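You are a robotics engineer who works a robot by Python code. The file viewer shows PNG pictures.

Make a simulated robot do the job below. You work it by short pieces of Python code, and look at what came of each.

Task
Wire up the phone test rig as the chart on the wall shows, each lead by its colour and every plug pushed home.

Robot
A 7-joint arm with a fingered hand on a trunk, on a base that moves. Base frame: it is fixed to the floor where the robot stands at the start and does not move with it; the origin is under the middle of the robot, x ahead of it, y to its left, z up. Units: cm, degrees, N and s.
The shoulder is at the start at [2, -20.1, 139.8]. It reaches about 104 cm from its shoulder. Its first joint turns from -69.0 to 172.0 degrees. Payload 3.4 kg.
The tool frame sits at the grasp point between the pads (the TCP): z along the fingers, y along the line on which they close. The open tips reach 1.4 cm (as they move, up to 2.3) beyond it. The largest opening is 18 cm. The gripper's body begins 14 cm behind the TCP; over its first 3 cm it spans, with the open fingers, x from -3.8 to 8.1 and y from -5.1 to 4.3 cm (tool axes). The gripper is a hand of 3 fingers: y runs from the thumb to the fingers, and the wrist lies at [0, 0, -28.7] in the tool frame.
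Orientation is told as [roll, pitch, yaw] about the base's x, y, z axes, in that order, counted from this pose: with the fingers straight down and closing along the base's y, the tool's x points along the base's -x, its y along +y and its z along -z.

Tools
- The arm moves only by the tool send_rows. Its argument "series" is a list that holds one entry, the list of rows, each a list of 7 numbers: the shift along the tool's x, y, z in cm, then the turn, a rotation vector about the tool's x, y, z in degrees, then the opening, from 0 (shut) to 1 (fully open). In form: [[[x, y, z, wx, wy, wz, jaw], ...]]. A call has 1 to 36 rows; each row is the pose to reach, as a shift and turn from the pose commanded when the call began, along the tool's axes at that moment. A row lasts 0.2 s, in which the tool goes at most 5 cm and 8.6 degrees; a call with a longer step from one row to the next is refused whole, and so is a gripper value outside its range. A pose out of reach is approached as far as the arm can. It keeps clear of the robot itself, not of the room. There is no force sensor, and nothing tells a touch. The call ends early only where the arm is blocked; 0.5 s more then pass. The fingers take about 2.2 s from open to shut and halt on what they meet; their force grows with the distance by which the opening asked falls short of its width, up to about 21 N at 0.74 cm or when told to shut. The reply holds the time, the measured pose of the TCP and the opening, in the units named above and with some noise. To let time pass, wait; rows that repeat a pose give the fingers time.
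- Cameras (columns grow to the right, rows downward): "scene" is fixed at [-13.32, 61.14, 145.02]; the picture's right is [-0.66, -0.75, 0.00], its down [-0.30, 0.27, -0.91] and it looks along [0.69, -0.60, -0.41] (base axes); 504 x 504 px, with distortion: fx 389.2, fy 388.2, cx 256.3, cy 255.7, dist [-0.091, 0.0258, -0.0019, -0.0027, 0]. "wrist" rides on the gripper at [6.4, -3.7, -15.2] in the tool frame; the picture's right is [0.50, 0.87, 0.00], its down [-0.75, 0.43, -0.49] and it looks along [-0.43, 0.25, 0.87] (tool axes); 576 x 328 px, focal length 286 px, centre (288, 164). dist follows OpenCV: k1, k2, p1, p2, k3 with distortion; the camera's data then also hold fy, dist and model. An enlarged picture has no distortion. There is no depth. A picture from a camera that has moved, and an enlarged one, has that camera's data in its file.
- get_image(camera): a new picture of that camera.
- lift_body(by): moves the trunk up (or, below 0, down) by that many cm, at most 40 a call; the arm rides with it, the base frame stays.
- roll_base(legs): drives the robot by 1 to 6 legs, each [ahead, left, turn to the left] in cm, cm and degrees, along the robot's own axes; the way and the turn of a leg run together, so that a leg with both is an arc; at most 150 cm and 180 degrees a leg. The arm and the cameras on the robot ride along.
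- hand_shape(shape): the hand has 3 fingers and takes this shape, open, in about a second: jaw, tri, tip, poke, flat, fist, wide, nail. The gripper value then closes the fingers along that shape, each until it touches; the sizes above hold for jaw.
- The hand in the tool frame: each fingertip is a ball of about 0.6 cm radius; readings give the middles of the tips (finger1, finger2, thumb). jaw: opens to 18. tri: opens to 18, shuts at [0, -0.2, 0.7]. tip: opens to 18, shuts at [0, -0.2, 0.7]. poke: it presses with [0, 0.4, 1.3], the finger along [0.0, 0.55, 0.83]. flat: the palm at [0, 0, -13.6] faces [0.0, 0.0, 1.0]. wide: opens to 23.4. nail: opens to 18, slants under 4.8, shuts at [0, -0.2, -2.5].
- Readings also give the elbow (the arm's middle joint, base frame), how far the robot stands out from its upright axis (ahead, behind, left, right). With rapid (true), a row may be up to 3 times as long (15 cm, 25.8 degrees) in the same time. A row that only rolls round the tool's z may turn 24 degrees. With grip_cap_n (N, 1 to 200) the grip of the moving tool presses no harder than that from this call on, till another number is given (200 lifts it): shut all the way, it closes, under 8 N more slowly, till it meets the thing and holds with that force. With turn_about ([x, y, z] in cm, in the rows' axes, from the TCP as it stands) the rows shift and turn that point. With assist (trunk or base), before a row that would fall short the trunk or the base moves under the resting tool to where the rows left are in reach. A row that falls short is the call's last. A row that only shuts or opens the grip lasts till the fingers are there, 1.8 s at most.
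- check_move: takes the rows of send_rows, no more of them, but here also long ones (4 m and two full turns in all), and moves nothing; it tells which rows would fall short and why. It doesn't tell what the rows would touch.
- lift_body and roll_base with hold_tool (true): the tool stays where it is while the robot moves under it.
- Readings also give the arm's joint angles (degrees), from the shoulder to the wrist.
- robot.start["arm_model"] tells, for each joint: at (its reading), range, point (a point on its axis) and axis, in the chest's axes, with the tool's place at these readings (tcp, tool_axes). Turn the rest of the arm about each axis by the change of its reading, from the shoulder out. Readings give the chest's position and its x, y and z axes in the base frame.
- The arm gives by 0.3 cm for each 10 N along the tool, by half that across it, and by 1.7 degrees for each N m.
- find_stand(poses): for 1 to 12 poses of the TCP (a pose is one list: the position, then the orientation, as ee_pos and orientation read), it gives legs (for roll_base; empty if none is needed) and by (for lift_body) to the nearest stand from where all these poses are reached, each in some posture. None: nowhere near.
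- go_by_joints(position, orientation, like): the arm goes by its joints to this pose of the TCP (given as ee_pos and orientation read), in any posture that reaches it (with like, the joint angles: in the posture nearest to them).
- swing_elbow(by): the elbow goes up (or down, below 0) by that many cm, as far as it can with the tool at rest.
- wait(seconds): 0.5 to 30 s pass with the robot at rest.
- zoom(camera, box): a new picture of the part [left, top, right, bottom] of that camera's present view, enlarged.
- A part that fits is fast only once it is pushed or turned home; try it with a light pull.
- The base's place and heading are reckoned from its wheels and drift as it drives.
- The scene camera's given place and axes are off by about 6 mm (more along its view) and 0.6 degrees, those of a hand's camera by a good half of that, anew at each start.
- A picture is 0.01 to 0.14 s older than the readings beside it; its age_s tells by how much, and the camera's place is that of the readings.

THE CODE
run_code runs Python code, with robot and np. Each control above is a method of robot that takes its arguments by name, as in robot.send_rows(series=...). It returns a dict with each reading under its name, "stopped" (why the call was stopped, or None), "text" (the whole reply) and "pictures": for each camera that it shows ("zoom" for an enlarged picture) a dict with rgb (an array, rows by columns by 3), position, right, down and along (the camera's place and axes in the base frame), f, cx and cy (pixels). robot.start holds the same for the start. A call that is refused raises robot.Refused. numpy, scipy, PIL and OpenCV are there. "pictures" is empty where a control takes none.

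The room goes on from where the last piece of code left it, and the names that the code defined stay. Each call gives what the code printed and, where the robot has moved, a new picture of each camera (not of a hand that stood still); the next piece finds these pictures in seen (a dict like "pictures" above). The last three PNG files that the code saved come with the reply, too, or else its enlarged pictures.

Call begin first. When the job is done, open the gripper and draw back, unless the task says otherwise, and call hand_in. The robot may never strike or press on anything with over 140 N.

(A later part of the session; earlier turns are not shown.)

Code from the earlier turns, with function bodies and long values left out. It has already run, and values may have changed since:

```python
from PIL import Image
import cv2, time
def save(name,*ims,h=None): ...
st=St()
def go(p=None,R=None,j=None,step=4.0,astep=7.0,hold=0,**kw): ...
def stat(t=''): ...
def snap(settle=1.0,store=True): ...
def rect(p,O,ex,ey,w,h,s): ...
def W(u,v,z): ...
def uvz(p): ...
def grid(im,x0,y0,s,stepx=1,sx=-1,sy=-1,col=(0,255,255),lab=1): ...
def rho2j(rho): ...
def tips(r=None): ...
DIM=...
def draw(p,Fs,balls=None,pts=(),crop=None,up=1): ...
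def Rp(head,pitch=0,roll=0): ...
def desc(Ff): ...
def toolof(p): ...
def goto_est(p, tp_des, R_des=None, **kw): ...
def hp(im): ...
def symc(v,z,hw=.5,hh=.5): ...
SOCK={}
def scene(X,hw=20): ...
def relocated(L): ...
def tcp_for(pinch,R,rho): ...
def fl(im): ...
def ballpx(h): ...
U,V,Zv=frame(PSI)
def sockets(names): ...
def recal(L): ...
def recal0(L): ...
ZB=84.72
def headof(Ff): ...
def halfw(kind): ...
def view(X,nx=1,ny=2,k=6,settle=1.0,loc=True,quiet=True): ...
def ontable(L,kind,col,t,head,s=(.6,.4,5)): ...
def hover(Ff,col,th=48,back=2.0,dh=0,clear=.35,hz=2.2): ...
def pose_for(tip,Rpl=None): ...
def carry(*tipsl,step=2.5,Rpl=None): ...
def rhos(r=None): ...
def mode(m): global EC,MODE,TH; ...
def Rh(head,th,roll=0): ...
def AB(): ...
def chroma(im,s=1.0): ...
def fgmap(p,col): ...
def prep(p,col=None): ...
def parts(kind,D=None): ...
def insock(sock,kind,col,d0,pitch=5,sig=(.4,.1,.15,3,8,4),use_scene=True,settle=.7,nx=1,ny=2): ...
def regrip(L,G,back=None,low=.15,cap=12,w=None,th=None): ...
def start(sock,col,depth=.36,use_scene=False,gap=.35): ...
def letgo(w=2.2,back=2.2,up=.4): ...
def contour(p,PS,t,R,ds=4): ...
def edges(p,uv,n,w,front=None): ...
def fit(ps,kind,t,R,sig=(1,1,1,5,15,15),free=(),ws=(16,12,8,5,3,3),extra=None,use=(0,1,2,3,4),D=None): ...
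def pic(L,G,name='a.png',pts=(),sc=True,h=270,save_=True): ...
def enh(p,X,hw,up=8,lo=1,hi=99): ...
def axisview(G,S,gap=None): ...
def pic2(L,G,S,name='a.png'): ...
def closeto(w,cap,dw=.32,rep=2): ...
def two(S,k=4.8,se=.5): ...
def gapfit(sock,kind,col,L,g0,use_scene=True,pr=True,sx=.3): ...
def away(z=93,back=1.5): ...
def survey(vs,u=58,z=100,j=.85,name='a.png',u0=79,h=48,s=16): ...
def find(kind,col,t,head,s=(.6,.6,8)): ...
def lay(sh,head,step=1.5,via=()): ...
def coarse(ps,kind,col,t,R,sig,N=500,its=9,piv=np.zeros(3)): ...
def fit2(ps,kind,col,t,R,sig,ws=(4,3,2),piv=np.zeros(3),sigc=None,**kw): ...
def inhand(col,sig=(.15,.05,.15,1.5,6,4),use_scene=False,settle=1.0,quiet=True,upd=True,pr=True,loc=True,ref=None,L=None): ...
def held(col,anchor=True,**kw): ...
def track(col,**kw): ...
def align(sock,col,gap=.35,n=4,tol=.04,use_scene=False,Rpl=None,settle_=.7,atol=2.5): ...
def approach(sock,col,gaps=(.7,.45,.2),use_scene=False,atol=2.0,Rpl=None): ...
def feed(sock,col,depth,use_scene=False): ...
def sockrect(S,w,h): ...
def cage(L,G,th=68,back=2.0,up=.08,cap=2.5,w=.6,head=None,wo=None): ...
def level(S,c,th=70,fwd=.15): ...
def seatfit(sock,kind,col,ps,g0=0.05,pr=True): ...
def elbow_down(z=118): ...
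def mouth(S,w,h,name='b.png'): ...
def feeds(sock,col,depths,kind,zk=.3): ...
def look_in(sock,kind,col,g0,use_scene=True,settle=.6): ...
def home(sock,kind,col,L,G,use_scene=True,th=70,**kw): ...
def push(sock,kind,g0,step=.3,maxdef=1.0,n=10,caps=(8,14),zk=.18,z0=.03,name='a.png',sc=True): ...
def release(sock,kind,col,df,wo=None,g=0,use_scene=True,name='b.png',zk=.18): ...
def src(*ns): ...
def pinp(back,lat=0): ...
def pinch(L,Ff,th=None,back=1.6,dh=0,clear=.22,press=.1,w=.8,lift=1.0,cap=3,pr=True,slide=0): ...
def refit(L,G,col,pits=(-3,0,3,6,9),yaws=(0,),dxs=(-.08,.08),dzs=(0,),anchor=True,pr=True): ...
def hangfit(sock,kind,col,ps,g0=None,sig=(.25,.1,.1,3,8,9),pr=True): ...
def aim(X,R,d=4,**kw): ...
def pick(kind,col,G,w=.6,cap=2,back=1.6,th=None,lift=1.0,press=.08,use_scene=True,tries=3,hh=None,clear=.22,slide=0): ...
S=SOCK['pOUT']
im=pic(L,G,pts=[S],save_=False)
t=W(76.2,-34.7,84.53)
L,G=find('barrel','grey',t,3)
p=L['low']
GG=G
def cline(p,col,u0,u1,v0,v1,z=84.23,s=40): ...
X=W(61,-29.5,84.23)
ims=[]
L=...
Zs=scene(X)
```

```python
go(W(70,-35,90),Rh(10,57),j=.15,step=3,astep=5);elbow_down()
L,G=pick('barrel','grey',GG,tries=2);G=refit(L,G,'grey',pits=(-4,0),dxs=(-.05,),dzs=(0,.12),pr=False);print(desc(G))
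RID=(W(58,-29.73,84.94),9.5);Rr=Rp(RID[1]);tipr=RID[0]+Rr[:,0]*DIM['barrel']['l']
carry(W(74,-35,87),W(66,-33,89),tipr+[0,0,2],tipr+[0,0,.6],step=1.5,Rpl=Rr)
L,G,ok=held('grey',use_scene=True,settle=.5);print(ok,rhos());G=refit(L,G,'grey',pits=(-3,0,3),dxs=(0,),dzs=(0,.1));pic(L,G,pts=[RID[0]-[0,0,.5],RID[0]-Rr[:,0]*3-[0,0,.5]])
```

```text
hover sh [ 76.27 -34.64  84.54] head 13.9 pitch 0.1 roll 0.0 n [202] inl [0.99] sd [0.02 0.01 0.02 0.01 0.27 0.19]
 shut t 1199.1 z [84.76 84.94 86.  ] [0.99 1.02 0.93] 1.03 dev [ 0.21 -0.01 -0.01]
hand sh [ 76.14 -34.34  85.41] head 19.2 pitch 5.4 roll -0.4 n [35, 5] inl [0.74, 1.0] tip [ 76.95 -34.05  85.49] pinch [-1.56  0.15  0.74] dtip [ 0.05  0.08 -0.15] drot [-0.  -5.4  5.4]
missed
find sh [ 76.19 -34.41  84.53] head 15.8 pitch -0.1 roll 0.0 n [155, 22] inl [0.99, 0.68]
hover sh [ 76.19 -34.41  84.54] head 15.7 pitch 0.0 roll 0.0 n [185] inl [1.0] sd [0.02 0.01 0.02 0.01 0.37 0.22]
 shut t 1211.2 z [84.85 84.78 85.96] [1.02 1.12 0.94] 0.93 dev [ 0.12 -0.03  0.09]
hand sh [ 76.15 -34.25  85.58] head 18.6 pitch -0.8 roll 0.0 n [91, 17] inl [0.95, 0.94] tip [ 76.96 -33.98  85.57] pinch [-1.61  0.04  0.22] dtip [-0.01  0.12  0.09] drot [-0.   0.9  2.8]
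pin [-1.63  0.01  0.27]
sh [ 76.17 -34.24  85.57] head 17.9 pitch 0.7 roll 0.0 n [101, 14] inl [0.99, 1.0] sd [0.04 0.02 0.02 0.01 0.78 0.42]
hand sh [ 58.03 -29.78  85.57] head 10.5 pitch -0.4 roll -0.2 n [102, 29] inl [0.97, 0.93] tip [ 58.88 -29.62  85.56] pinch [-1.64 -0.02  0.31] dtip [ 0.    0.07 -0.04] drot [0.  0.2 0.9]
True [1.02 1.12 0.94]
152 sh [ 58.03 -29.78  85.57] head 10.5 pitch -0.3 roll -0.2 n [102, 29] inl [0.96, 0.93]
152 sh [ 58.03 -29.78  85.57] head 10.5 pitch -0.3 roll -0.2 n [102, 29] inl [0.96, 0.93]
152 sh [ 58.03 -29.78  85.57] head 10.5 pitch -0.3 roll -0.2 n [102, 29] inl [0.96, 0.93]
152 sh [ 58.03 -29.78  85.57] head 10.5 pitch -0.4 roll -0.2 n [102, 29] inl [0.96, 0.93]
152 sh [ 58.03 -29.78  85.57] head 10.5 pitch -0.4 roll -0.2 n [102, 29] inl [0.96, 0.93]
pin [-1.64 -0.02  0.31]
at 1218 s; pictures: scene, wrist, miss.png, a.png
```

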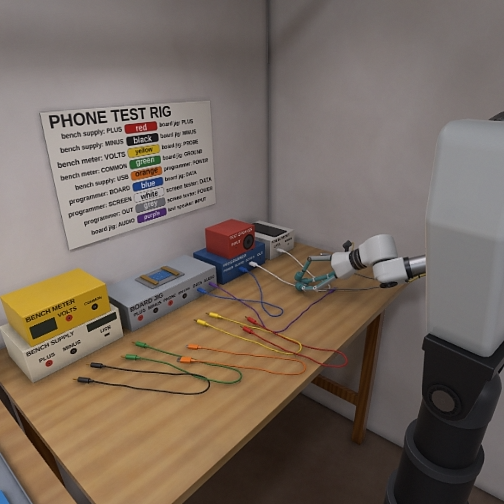

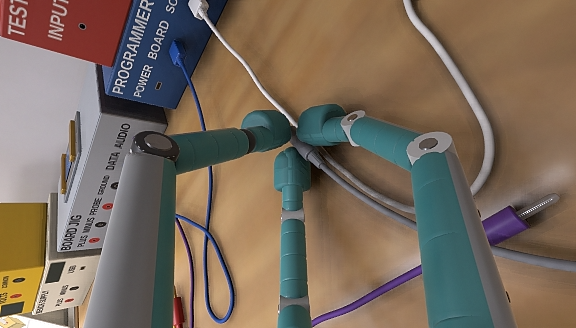

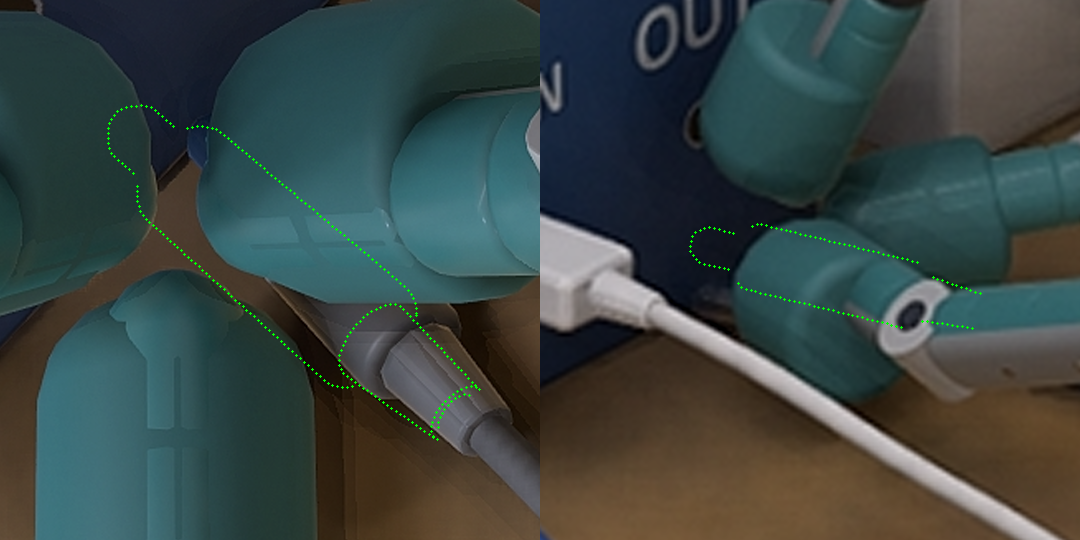

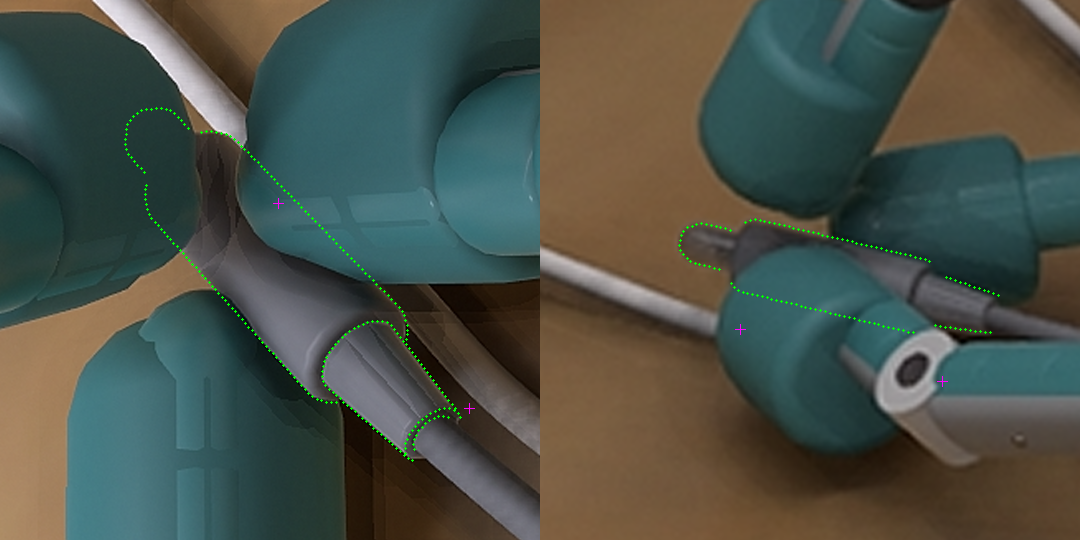

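```python
def ridge(col,L,G,RID,dzs=(.25,.42),zt=0.0):
    lat=Rp(RID[1])[:,1];p0=st.p-lat*((G['t']-1.4*G['R'][:,0]-RID[0])@lat);p0[2]-=(G['t']-1.6*G['R'][:,0])[2]-RID[0][2];ims=[]
    for dz in dzs:
        go(p0-[0,0,dz],step=.25,hold=1)
        L,G,ok=held(col,use_scene=True,settle=.5);G=refit(L,G,col,pits=(-3,0,3),dxs=(0,),dzs=(0,-.12),pr=False);print(' ridge',dz,desc(G).split(' sd')[0],rhos(),tips()[:,2]);ims+=pic(L,G,save_=False)
        if G['pin'][2]<zt+.03: break
    save('a.png',*[cv2.resize(i,(400,400)) for i in ims[-4:]]);return L,G
L,G=ridge('grey',L,G,RID)
```

```text
hand sh [ 58.11 -29.7   84.78] head 8.9 pitch 0.4 roll -0.2 n [102, 23] inl [1.0, 0.96] tip [ 58.96 -29.57  84.78] pinch [-1.55 -0.04  0.31] dtip [ 0.03 -0.04  0.12] drot [ 0.  -0.6 -1.6]
pin [-1.55 -0.04  0.31]
 ridge 0.25 sh [ 58.1  -29.7   84.78] head 8.9 pitch 0.4 roll -0.2 n [102, 23] inl [1.0, 1.0] [0.98 1.1  0.94] [85.13 85.11 86.16]
hand sh [ 58.09 -29.75  84.58] head 9.9 pitch 1.6 roll -0.2 n [94, 19] inl [0.99, 0.95] tip [ 58.93 -29.61  84.6 ] pinch [-1.59  0.09  0.38] dtip [-0. -0.  0.] drot [-0.  -1.2  1. ]
pin [-1.6   0.08  0.39]
 ridge 0.42 sh [ 58.1  -29.75  84.57] head 9.8 pitch 1.8 roll -0.2 n [95, 19] inl [0.99, 0.95] [0.85 1.1  0.78] [85.03 84.95 85.9 ]
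at 1221 s; pictures: scene, wrist, a.png
```

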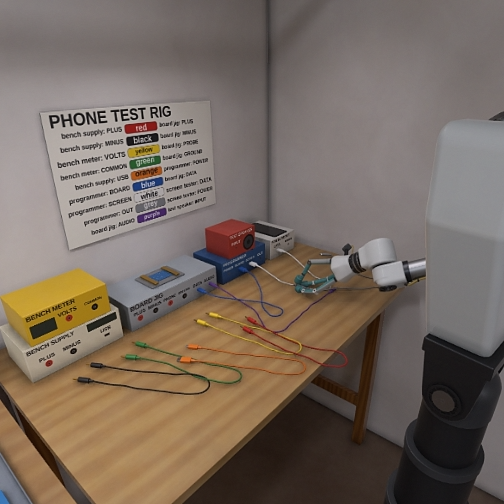

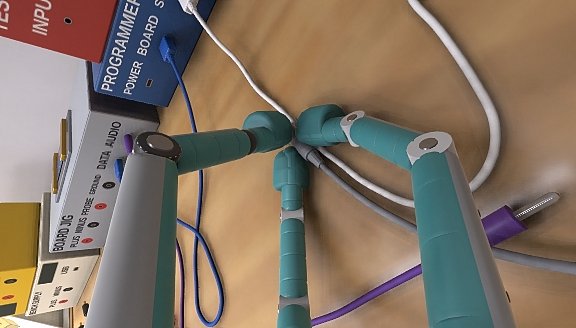

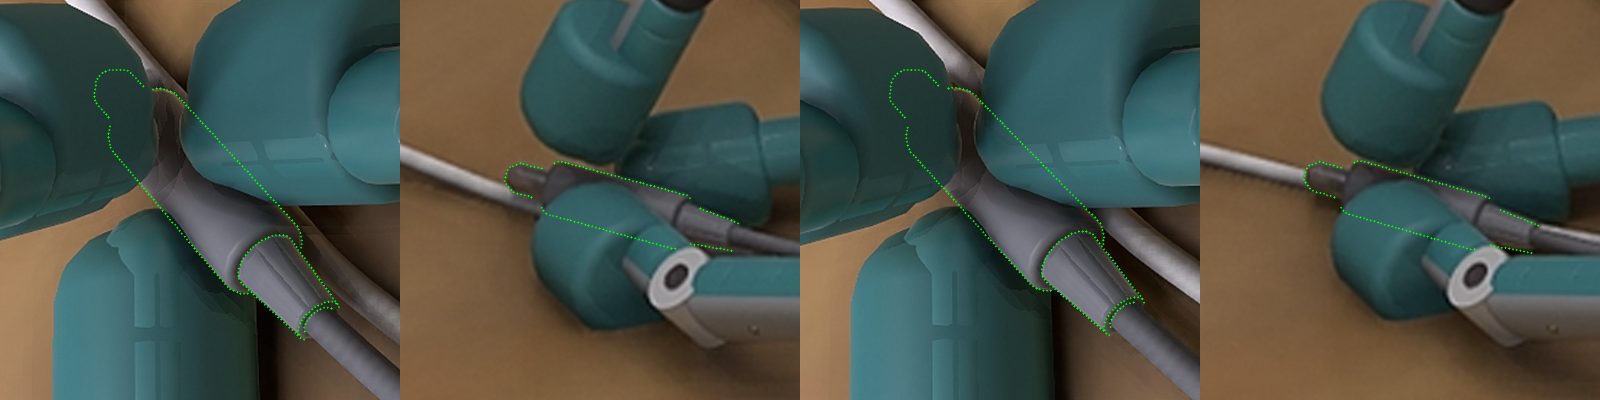

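```python
go(st.p+[0,0,.75],step=.4);go(st.p+W(3.5,-3.8,0),step=1.2)
L,G,ok=held('grey',use_scene=True,settle=.5);print(ok,rhos());pic(L,G)
```

```text
hand sh [ 61.57 -33.59  85.34] head 9.4 pitch 1.0 roll -0.2 n [100, 18] inl [0.97, 1.0] tip [ 62.42 -33.45  85.36] pinch [-1.54  0.02  0.36] dtip [-0.05 -0.05 -0.01] drot [-0.   0.8 -0.4]
True [1.   1.1  0.78]
at 1224 s; pictures: scene, wrist, a.png
```

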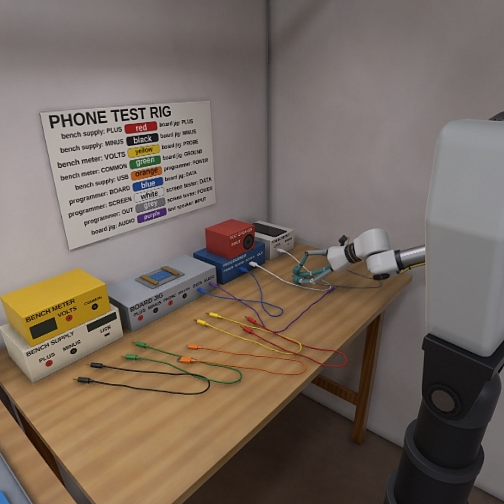

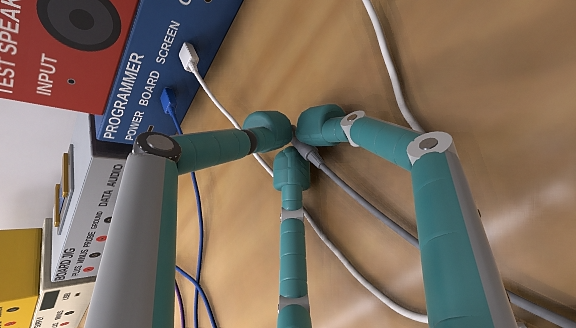

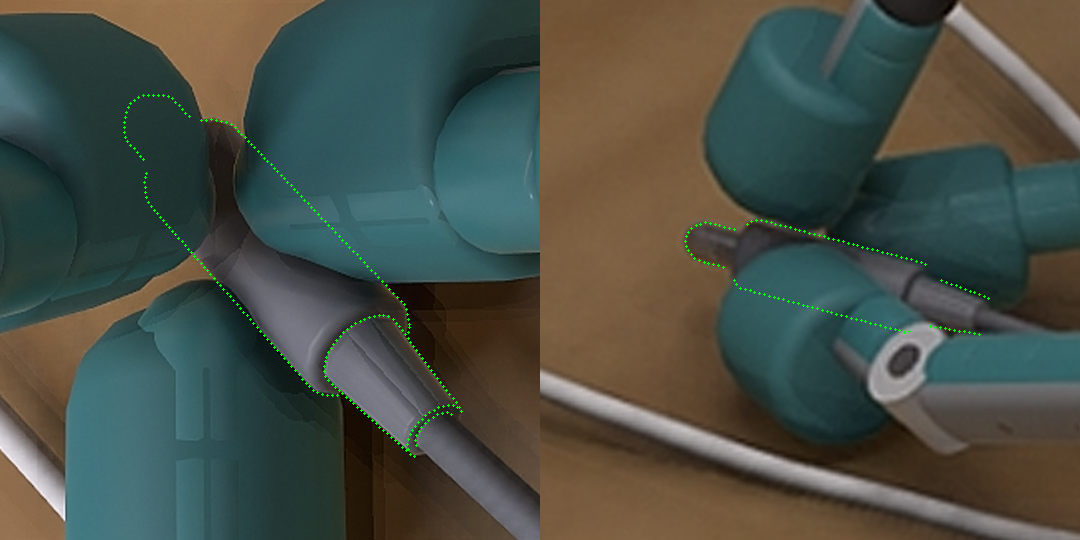

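```python
p0=st.p.copy();p0[2]-=G['t'][2]-84.53;ims=[]
for dz in (.2,.4,.7,1.0):
    go(p0-[0,0,dz],step=.25,hold=1)
    L,G,ok=held('grey',use_scene=True,settle=.5);print('  ',dz,rhos(),tips()[:,2],'tool-cmd',uvz(toolof(L)[0]-st.p));ims.append(np.vstack([cv2.resize(i,(400,400)) for i in pic(L,G,save_=False)]))
save('a.png',*ims)
```

```text
hand sh [ 61.64 -33.51  84.48] head 8.7 pitch 0.3 roll -0.2 n [96, 15] inl [0.99, 1.0] tip [ 62.49 -33.38  84.48] pinch [-1.56  0.05  0.3 ] dtip [ 0.06 -0.    0.08] drot [ 0.   0.7 -0.8]
   0.2 [0.85 1.03 0.78] [84.86 84.87 85.74] tool-cmd [ 0.1  -0.05  0.1 ]
hand sh [ 61.63 -33.52  84.48] head 8.9 pitch -0.4 roll -0.2 n [94, 17] inl [0.99, 0.94] tip [ 62.48 -33.38  84.47] pinch [-1.61  0.01  0.25] dtip [ 0.   -0.    0.09] drot [-0.   0.7  0.2]
   0.4 [0.95 1.05 0.78] [84.72 84.74 85.53] tool-cmd [ 0.09 -0.06  0.2 ]
hand sh [ 61.65 -33.52  84.48] head 8.8 pitch -0.0 roll -0.2 n [93, 18] inl [0.97, 0.94] tip [ 62.5  -33.39  84.48] pinch [-1.52  0.05  0.24] dtip [0.03 0.01 0.11] drot [ 0.  -0.3 -0.1]
   0.7 [0.81 1.01 0.88] [84.68 84.68 85.47] tool-cmd [ 0.08 -0.08  0.4 ]
hand sh [ 61.64 -33.52  84.48] head 8.7 pitch -0.3 roll -0.2 n [91, 20] inl [0.99, 1.0] tip [ 62.49 -33.39  84.48] pinch [-1.55 -0.01  0.29] dtip [0.04 0.01 0.07] drot [ 0.   0.4 -0. ]
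   1.0 [0.87 0.99 0.88] [84.72 84.75 85.38] tool-cmd [ 0.03 -0.09  0.62]
at 1229 s; pictures: scene, wrist, a.png
```

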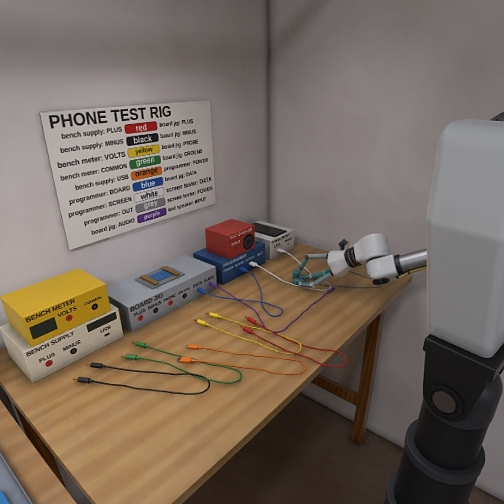

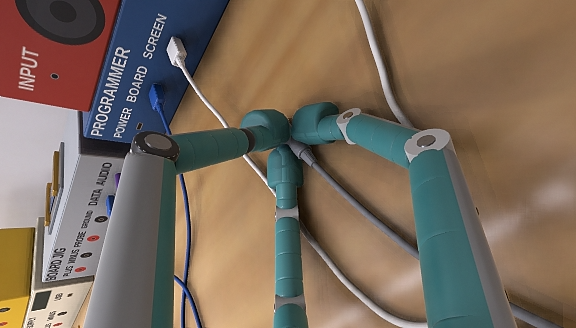

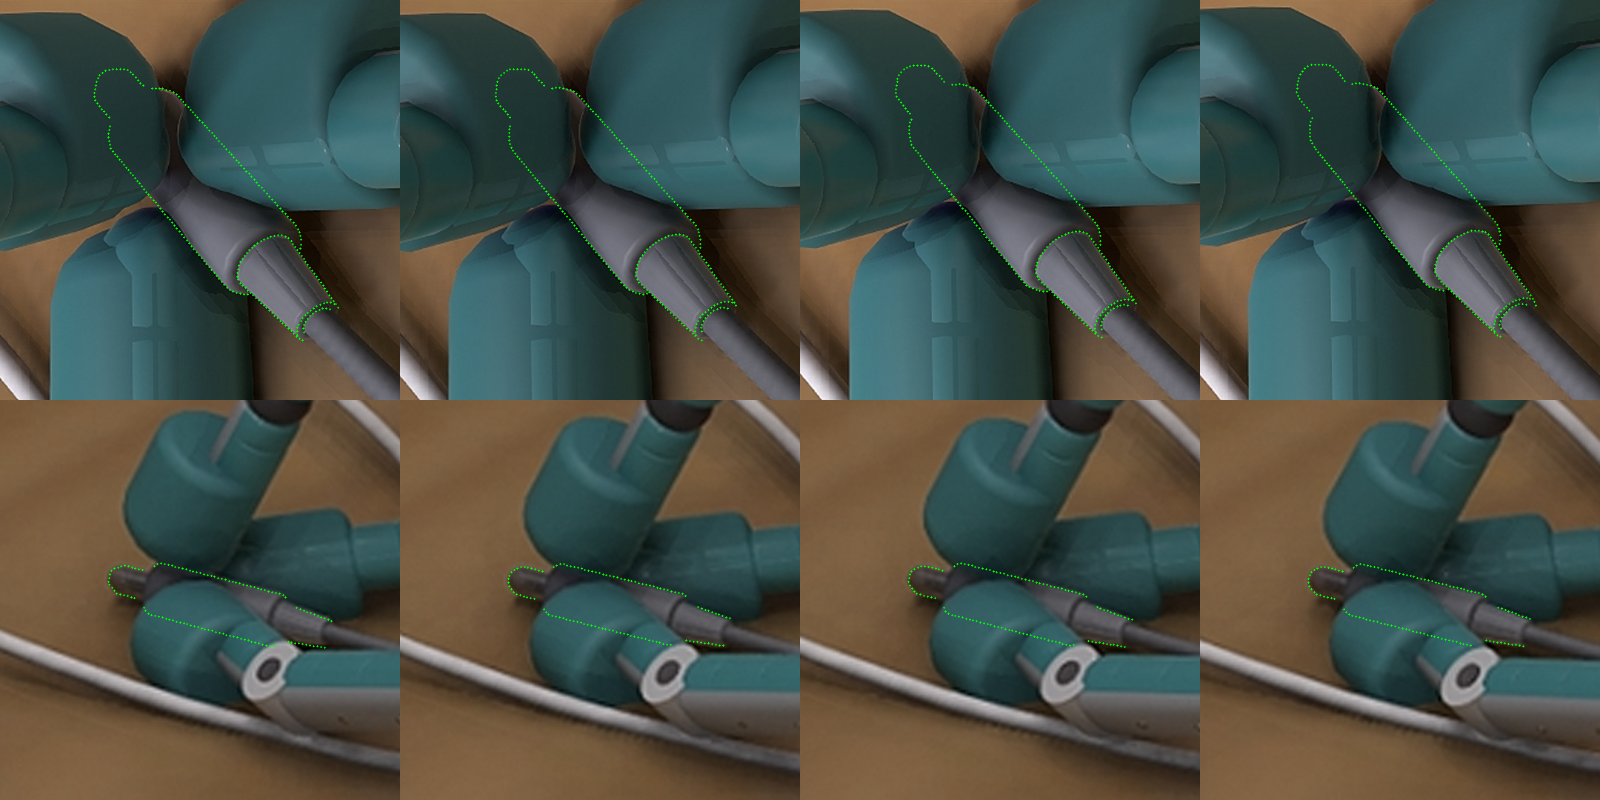

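```python
go(p0-[0,0,.15],step=.3,hold=1);go(j=rho2j((.5+.95)/.866),hold=1);go(st.p+[0,0,1],step=1)
G['t'][2]=84.53;G['R']=Rp(8.8)
L,G=pick('barrel','grey',G,back=1.22,tries=3);G=refit(L,G,'grey',pits=(-4,0),dxs=(-.05,),dzs=(0,.12),pr=False);print(desc(G))
AN=SOCK['sDATA'];ztop=AN[2]+.365
tipa=AN-.15*U;tipa[2]=ztop+.5
carry(W(64,-35,87),W(70,-42,89.3),tipa-2.5*U+[0,0,.7],step=1.5,Rpl=Rp(0,0))
L,G,ok=held('grey',use_scene=True,settle=.5);print(ok,rhos());G=refit(L,G,'grey',pits=(-3,0,3),dxs=(0,),dzs=(0,.1),pr=False);print(desc(G));pic(L,G)
```

```text
hover sh [ 61.63 -33.61  84.53] head 9.9 pitch -0.1 roll 0.0 n [199] inl [0.98] sd [0.02 0.01 0.02 0.01 0.35 0.21]
 shut t 1243.5 z [84.65 84.71 85.91] [1.14 1.14 1.01] 1.22 dev [ 0.1  -0.13 -0.02]
hand sh [ 61.64 -33.52  85.47] head 10.5 pitch 1.9 roll 0.2 n [118, 18] inl [0.97, 1.0] tip [ 62.49 -33.37  85.49] pinch [-1.2  -0.03  0.38] dtip [-0.03  0.05  0.04] drot [ 0.  -2.2  0.7]
pin [-1.2  -0.02  0.37]
sh [ 61.64 -33.53  85.47] head 10.5 pitch 1.9 roll 0.2 n [118, 18] inl [0.97, 1.0] sd [0.02 0.01 0.02 0.01 0.54 0.27]
hand sh [ 73.61 -44.59  88.22] head 8.8 pitch -15.4 roll 1.1 n [76, 3] inl [0.89, 1.0] tip [ 74.43 -44.46  87.99] pinch [-1.21 -0.05  0.69] dtip [-0.3   0.31 -0.81] drot [ 0.  15.2  8.2]
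False [1.09 1.15 0.89]
pin [-1.16 -0.04  0.67]
sh [ 73.61 -44.62  88.28] head 7.6 pitch -13.0 roll 0.9 n [81, 3] inl [0.81, 1.0] sd [0.08 0.03 0.06 0.01 0.6  0.41]
at 1255 s; pictures: scene, wrist, a.png
```

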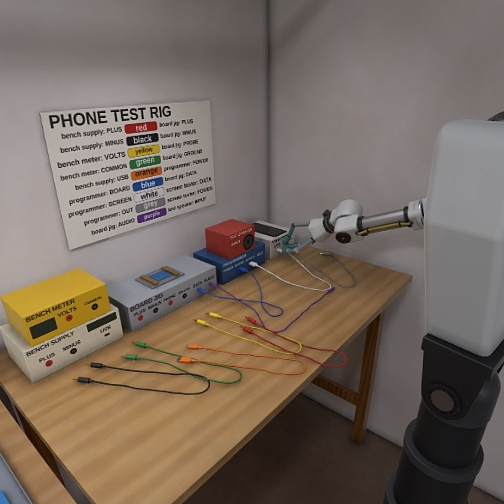

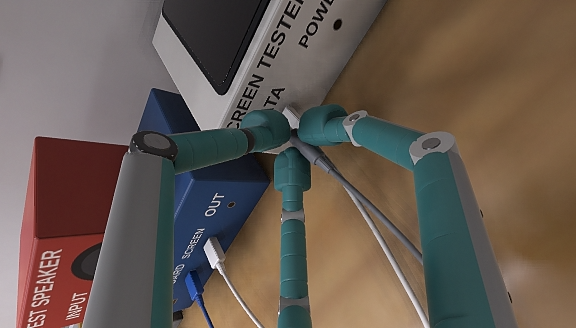

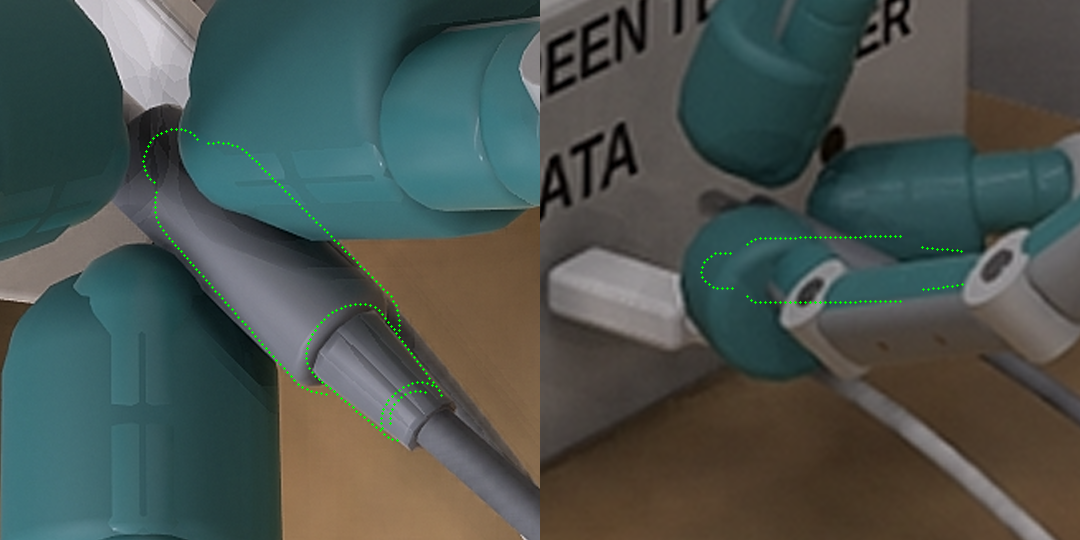

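```python
def nominal(L,G,back,pz=.33,head=None,pitch=0):
    tp,tR=toolof(L);mid=tp+tR@np.array(st.r['fingertips'])[AB()].mean(0);H=dict(G)
    hd=np.degrees(np.arctan2(tR[:,2]@V,tR[:,2]@U)) if head is None else head
    H['R']=Rp(hd,pitch);H['t']=mid-H['R']@[-back,0,pz];return H
G=refit(L,nominal(L,G,1.2),'grey',pits=(0,4,8,12,16),dxs=(0,),dzs=(0,.1));pic(L,G)
```

```text
115 sh [ 73.86 -44.76  88.98] head 1.3 pitch 8.6 roll -0.1 n [100, 10] inl [0.95, 1.0]
114 sh [ 73.86 -44.76  88.98] head 1.2 pitch 8.6 roll -0.1 n [99, 10] inl [0.97, 0.9]
113 sh [ 73.87 -44.75  88.98] head 1.3 pitch 8.8 roll -0.1 n [100, 10] inl [0.95, 0.9]
113 sh [ 73.87 -44.75  88.98] head 1.3 pitch 8.8 roll -0.1 n [100, 10] inl [0.95, 0.9]
112 sh [ 73.86 -44.76  88.98] head 1.2 pitch 8.5 roll -0.1 n [99, 11] inl [0.95, 0.82]
pin [-1.16 -0.02  0.4 ]
at 1255 s; pictures: a.png
```

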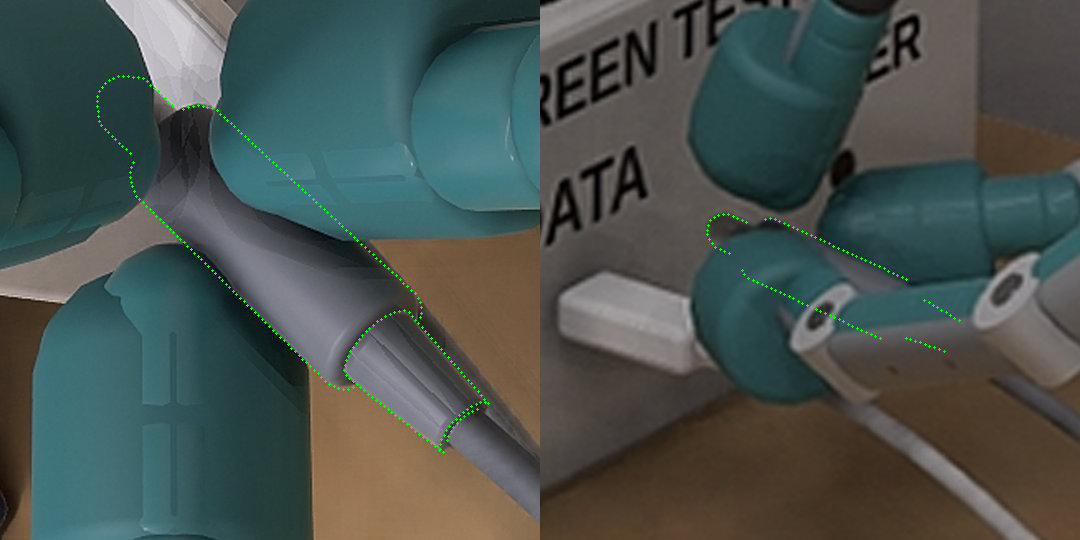

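```python
def hold2(col,use_scene=True,settle=.5,pits=(-4,0,4),dzs=(0,),dxs=(0,),yaws=(0,),anchor=True,g=None):
    g=g or st.g;L=view(st.p+st.R@g['t']-1.3*st.R@g['R'][:,0],1,1,4.6,settle=settle);tp,tR=toolof(L)
    ps=[L]+([scene(tp)] if use_scene else [])
    if use_scene: ps[1]['inner']=False;ps[1]['wt']=1.6
    G=refit(L,dict(kind=g['kind'],t=tp+tR@g['t'],R=tR@g['R'],ps=ps),col,pits=pits,dxs=dxs,dzs=dzs,yaws=yaws,anchor=anchor,pr=False)
    print('  ',desc(G).split(' sd')[0],'tip',uvz(G['tip']),rhos());return L,G
def midof(L):
    tp,tR=toolof(L);return tp+tR@np.array(st.r['fingertips'])[AB()].mean(0)
mid=G['t']+G['R']@G['pin'];tgt=AN-2.2*U;tgt[2]=ztop+.5
p0=st.p+tgt-mid;ims=[]
go(p0+[0,0,.65],step=.8,hold=1)
for dz in (.25,0.0):
    go(p0+[0,0,dz],step=.2,hold=1);L,G=hold2('grey',pits=(-8,-4,0),dzs=(0,-.15));ims.append(np.vstack([cv2.resize(i,(450,450)) for i in pic(L,G,save_=False)]));print(uvz(midof(L)-tgt))
save('a.png',*ims)
```

```text
pin [-1.23 -0.04  0.44]
   sh [ 76.27 -44.32  88.05] head 1.7 pitch 5.8 roll -0.2 n [103, 8] inl [0.97, 1.0] tip [ 77.13 -44.29  88.14] [1.09 1.1  0.89]
[-0.04  0.2   0.32]
pin [-1.26  0.02  0.47]
   sh [ 76.26 -44.31  87.87] head 1.1 pitch 6.0 roll -0.1 n [107, 10] inl [0.94, 0.8] tip [ 77.12 -44.3   87.96] [0.91 1.1  0.89]
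[-0.09  0.28  0.15]
at 1261 s; pictures: scene, wrist, a.png
```

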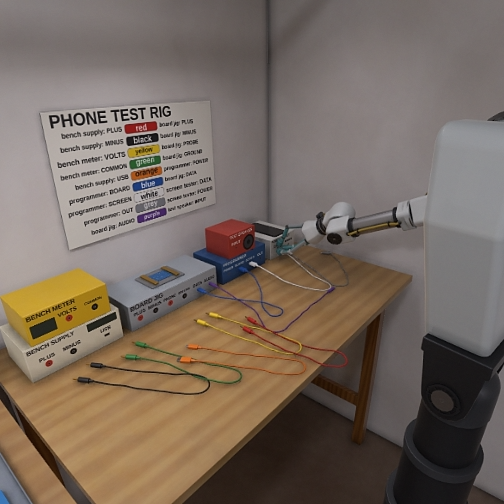

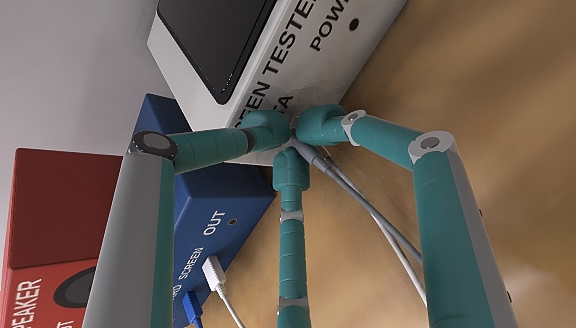

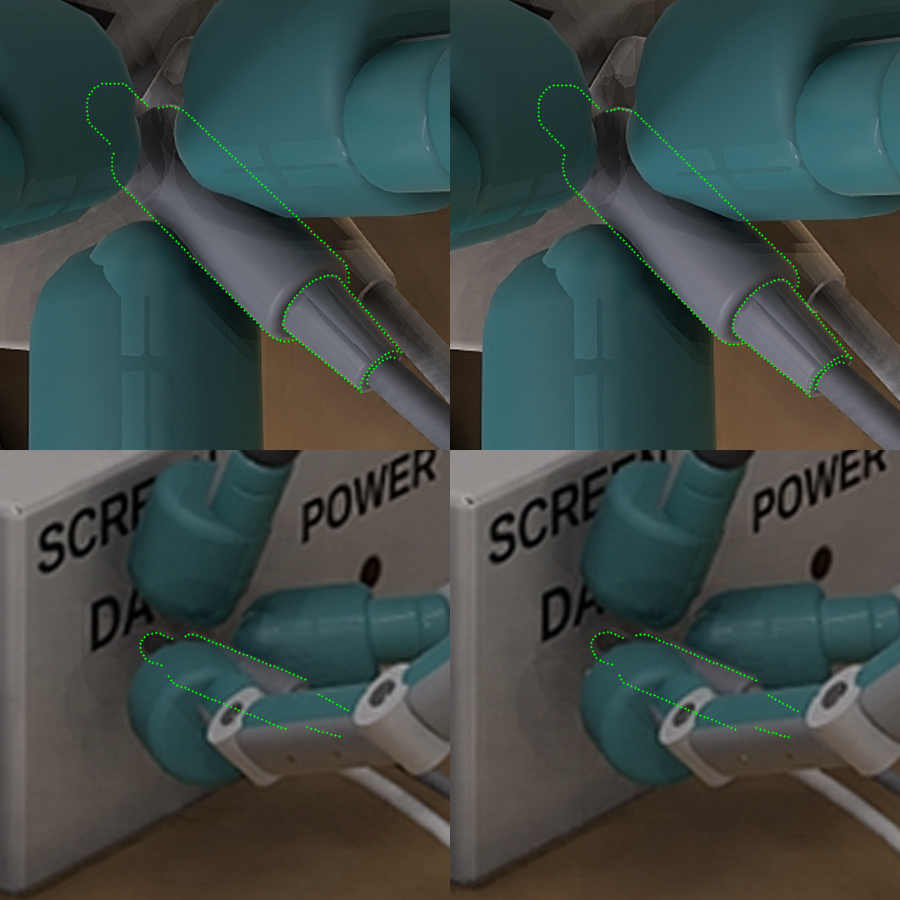

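```python
go(st.p+W(-.3,0,.7),step=.5);go(st.p+W(-4,6.5,0),step=2.5);go(st.p+W(-1,1,-3.2),step=1.5)
L,G=hold2('grey',pits=(-4,0,4));pic(L,G)
Zs=scene(AN);Zs['inner']=False;H=seatfit('sDATA','C','white',[Zs],.03);save('b.png',draw(Zs,H,crop=(AN-U,270),up=4))
```

```text
pin [-1.11 -0.    0.2 ]
   sh [ 70.85 -36.82  85.63] head -0.4 pitch 16.3 roll 0.1 n [16, 3] inl [0.94, 0.33] tip [ 71.67 -36.83  85.87] [0.86 0.91 1.05]
seat gap 0.042 sh [ 77.21 -44.59  87.18] head -0.9 pitch 1.7 roll -0.1 n [28] inl [1.0] sd [0.17 0.04 0.03 1.45 2.21 2.76]
at 1267 s; pictures: scene, wrist, a.png, b.png
```

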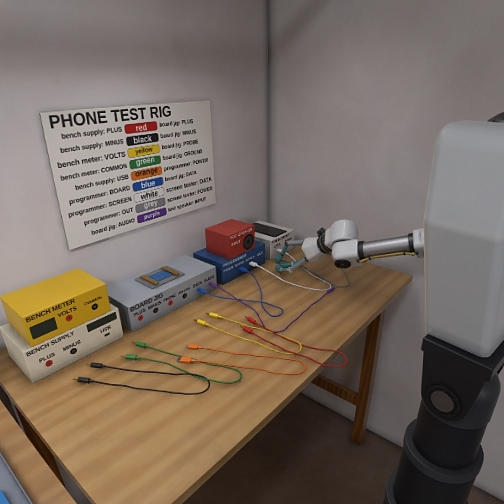

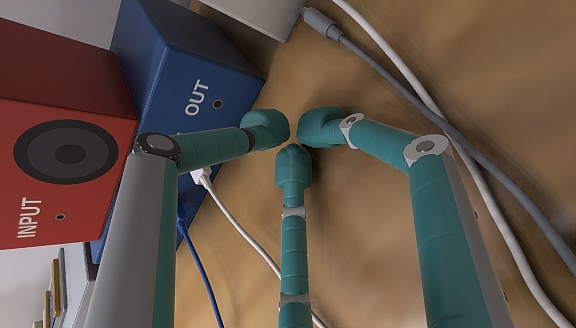

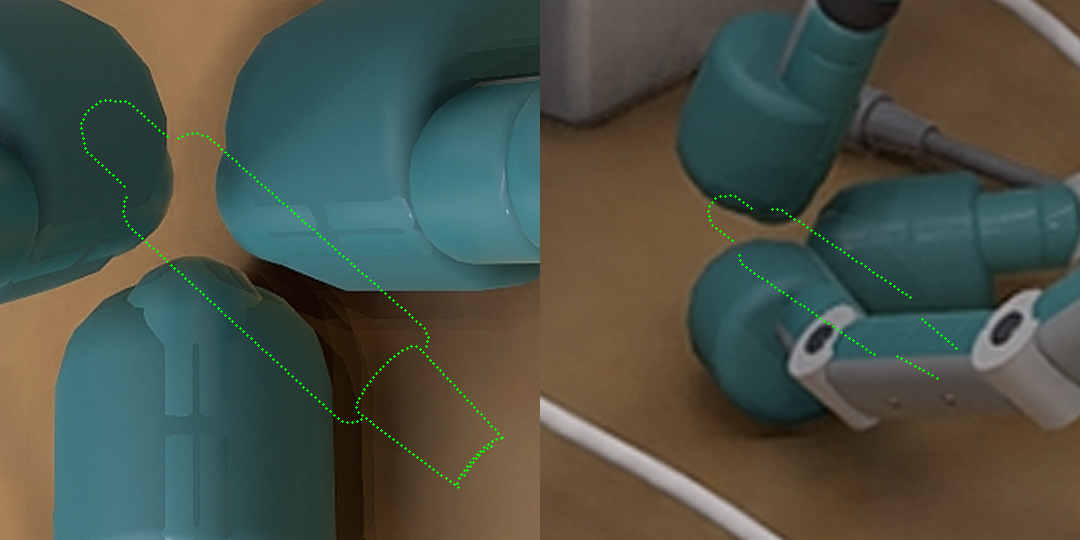

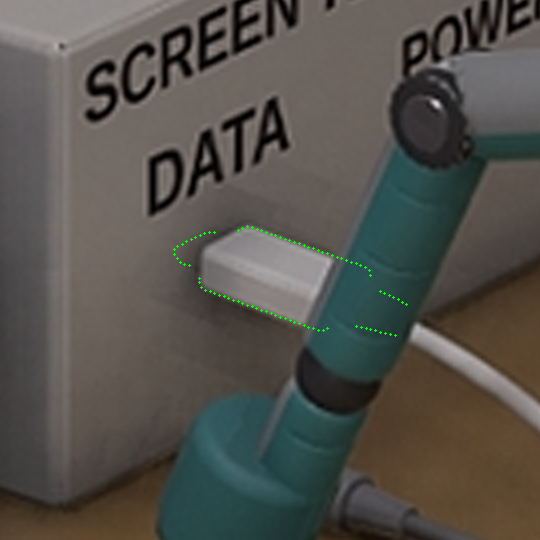

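```python
go(st.p+W(-1,0,2),step=1);go(W(66,-38,94),Rh(0,50),step=2);P=survey([-47,-38,-24],u=60,z=102,j=.9);elbow_down()
```

```text
elbow t 1279.7 pos [62.96, -14.85, 102.11] dev [0. 0. 0.] [0. 0. 0.] w 16.14 elb [19.75, -38.0, 118.85] q [44.6, 52.5, -50.6, 116.4, 46.0, -79.6, -136.7]
at 1280 s; pictures: scene, wrist, a.png
```

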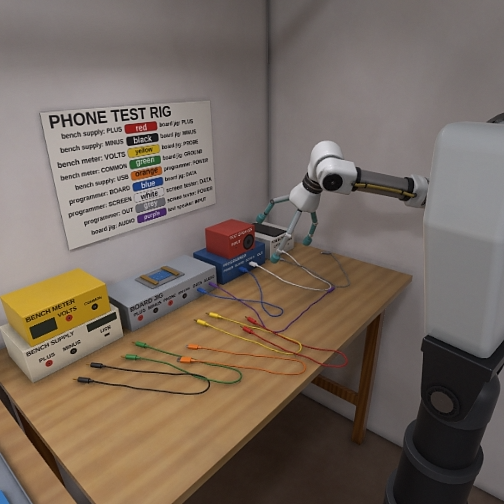

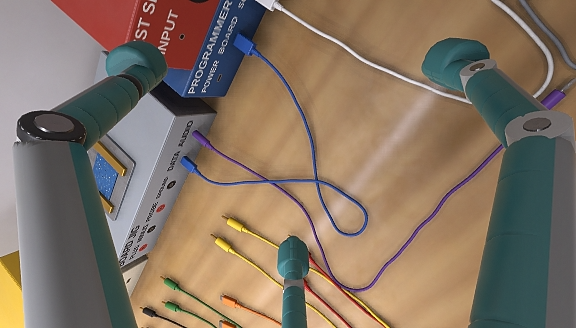

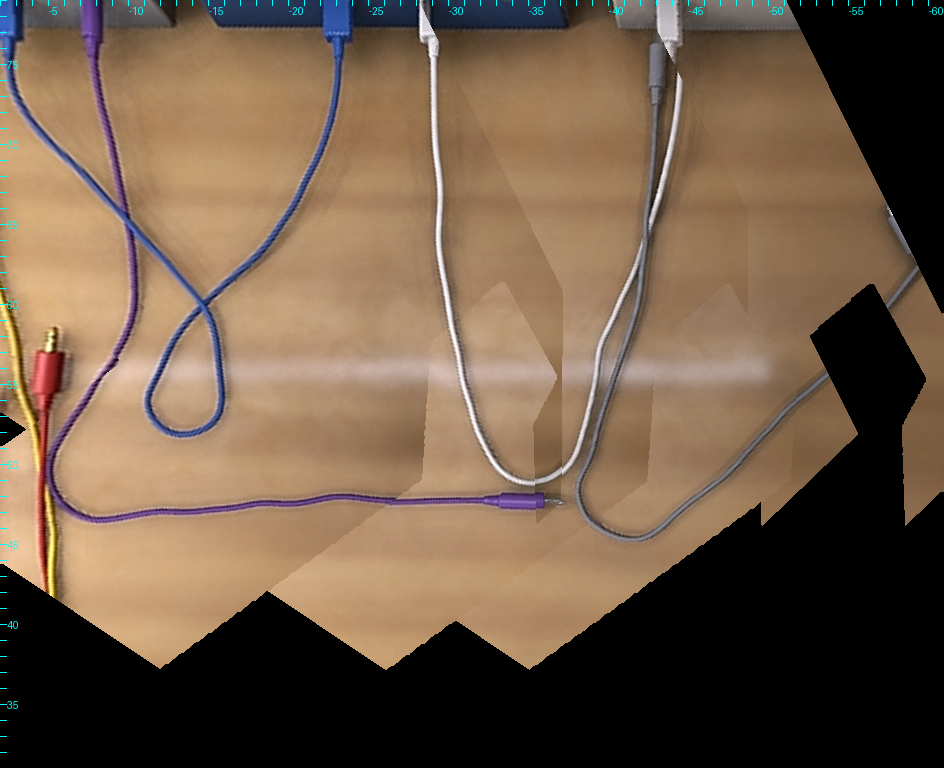

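```python
t=W(76.3,-42.5,84.53);X=t-1.3*U
go(W(68,-42,95),Rh(0,52),j=.3,step=3,astep=5);elbow_down()
aim(X,Rh(0,52),7,step=2);stat()
L,G=find('barrel','grey',t,0);pic(L,G)
Image.fromarray(grid(rect(L['low'],W(79,-36,84.25),-V,-U,14,20,36).astype(np.uint8),-36,79,36,lab=2)).save('b.png')
```

```text
t 1283.3 pos [76.66, -34.46, 89.6] dev [-0.16 -0.17 -0.01] [-0.13  0.18  0.1 ] w 5.41 elb [18.73, -38.05, 117.39] q [41.8, 52.7, -60.0, 73.2, 48.3, -21.6, -158.2]
find sh [ 75.95 -43.16  84.53] head -1.8 pitch 0.1 roll 0.0 n [112, 51] inl [0.87, 1.0]
at 1284 s; pictures: scene, wrist, a.png, b.png
```

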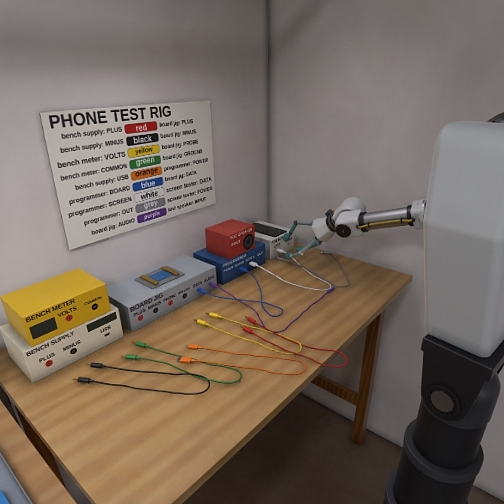

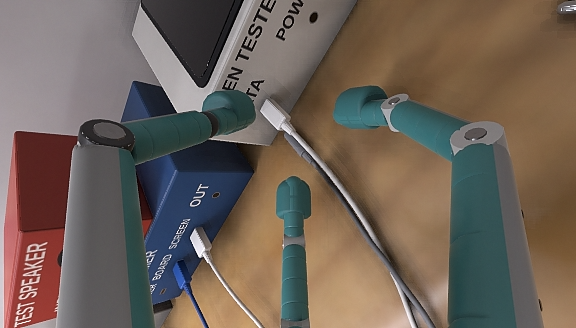

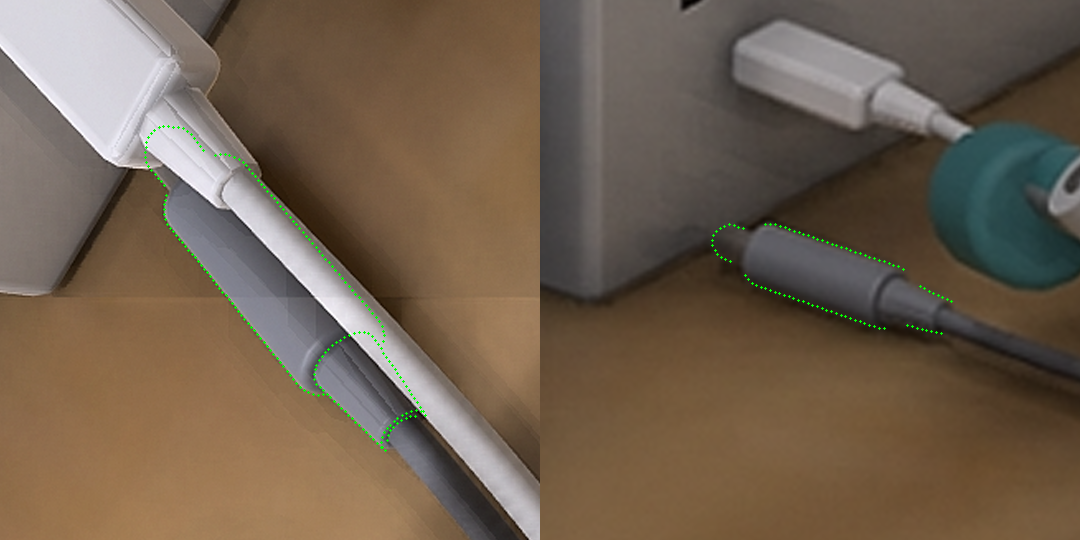

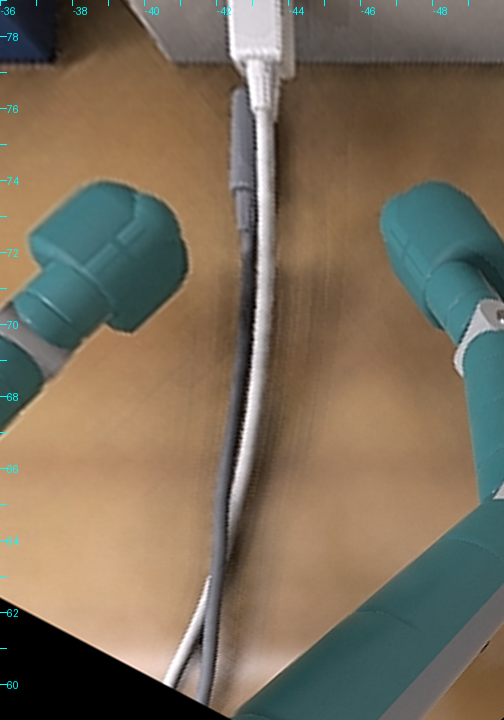

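```python
rho=2.7;R=Rh(0,57);pin=W(73.9,-43.3,ZB+.06)
tg=tcp_for(pin,R,rho)
go(st.p+W(-.5,0,0),R,j=rho2j(rho),step=1);goto_est(L,tg+W(-.8,0,1.5),R,step=1.5);o=st.p-tg-W(-.8,0,1.5)
go(tg+o+W(-.8,0,0),step=.6);go(tg+o,step=.6,hold=1);print(tips())
go(tg+o+W(-.5,8.0,0),step=.7,hold=1);a=snap(.5,False)['rgb']
go(tg+o+W(-1.5,4.9,0),step=1.2);go(tg+o+W(-2,4.7,1.2),step=1);go(tg+o+W(-2,-.3,1.4),step=1.5);go(tg+o+W(-3,-.5,7),step=1.5)
aim(W(74,-36.5,84.5),Rh(0,52),7.5,step=2);save('a.png',a)
```

```text
[[ 73.83 -45.63  84.68]
 [ 73.86 -40.86  84.66]
 [ 76.02 -43.24  88.23]]
at 1299 s; pictures: scene, wrist, a.png
```

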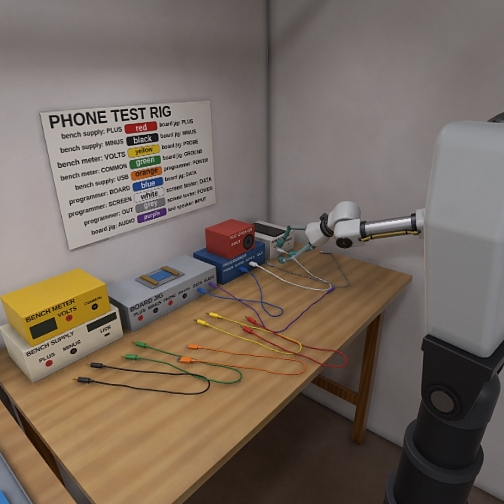

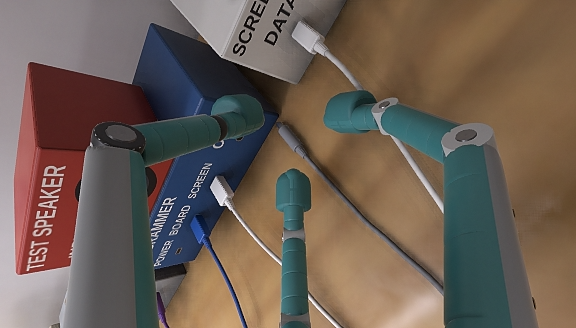

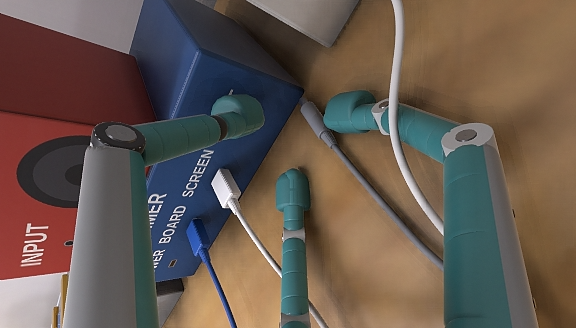

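```python
L,G=find('barrel','grey',W(76,-37,84.53),-4,s=(.8,.8,10))
L,G=pick('barrel','grey',G,back=1.55,tries=3);G=refit(L,G,'grey',pits=(-4,0),dxs=(-.05,),dzs=(0,.12),pr=False);print(desc(G))
carry(W(73,-36.5,86),W(60,-32,86.3),W(50,-27.5,86.2),step=2.5,Rpl=Rp(5))
L,G=hold2('grey');pic(L,G)
Image.fromarray(grid(rect(L['low'],W(54,-20,84.23),-V,-U,16,12,45).astype(np.uint8),-20,54,45,lab=1)).save('b.png')
```

```text
find sh [ 75.77 -37.01  84.52] head -1.7 pitch -0.0 roll 0.0 n [144, 59] inl [0.99, 0.9]
hover sh [ 75.77 -37.01  84.53] head -1.8 pitch -0.1 roll -0.0 n [189] inl [0.98] sd [0.02 0.01 0.02 0.01 0.32 0.23]
 shut t 1311.7 z [84.79 84.9  86.18] [1.07 1.11 1.13] 1.32 dev [-0.21 -0.2   0.02]
hand sh [ 75.66 -37.02  85.53] head 0.6 pitch 0.2 roll -0.1 n [97, 15] inl [0.82, 1.0] tip [ 76.52 -37.01  85.53] pinch [-1.55  0.04  0.3 ] dtip [-0.03  0.1   0.08] drot [-0.  -0.3  2.5]
pin [-1.55  0.03  0.32]
sh [ 75.67 -37.02  85.54] head 0.1 pitch 1.4 roll -0.0 n [112, 14] inl [0.98, 1.0] sd [0.03 0.01 0.02 0.01 0.74 0.36]
pin [-1.55  0.03  0.37]
   sh [ 49.01 -27.54  86.24] head 8.5 pitch 3.9 roll -0.4 n [109, 30] inl [0.99, 0.97] tip [ 49.85 -27.42  86.3 ] [1.07 1.11 1.13]
at 1325 s; pictures: scene, wrist, a.png, b.png
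```

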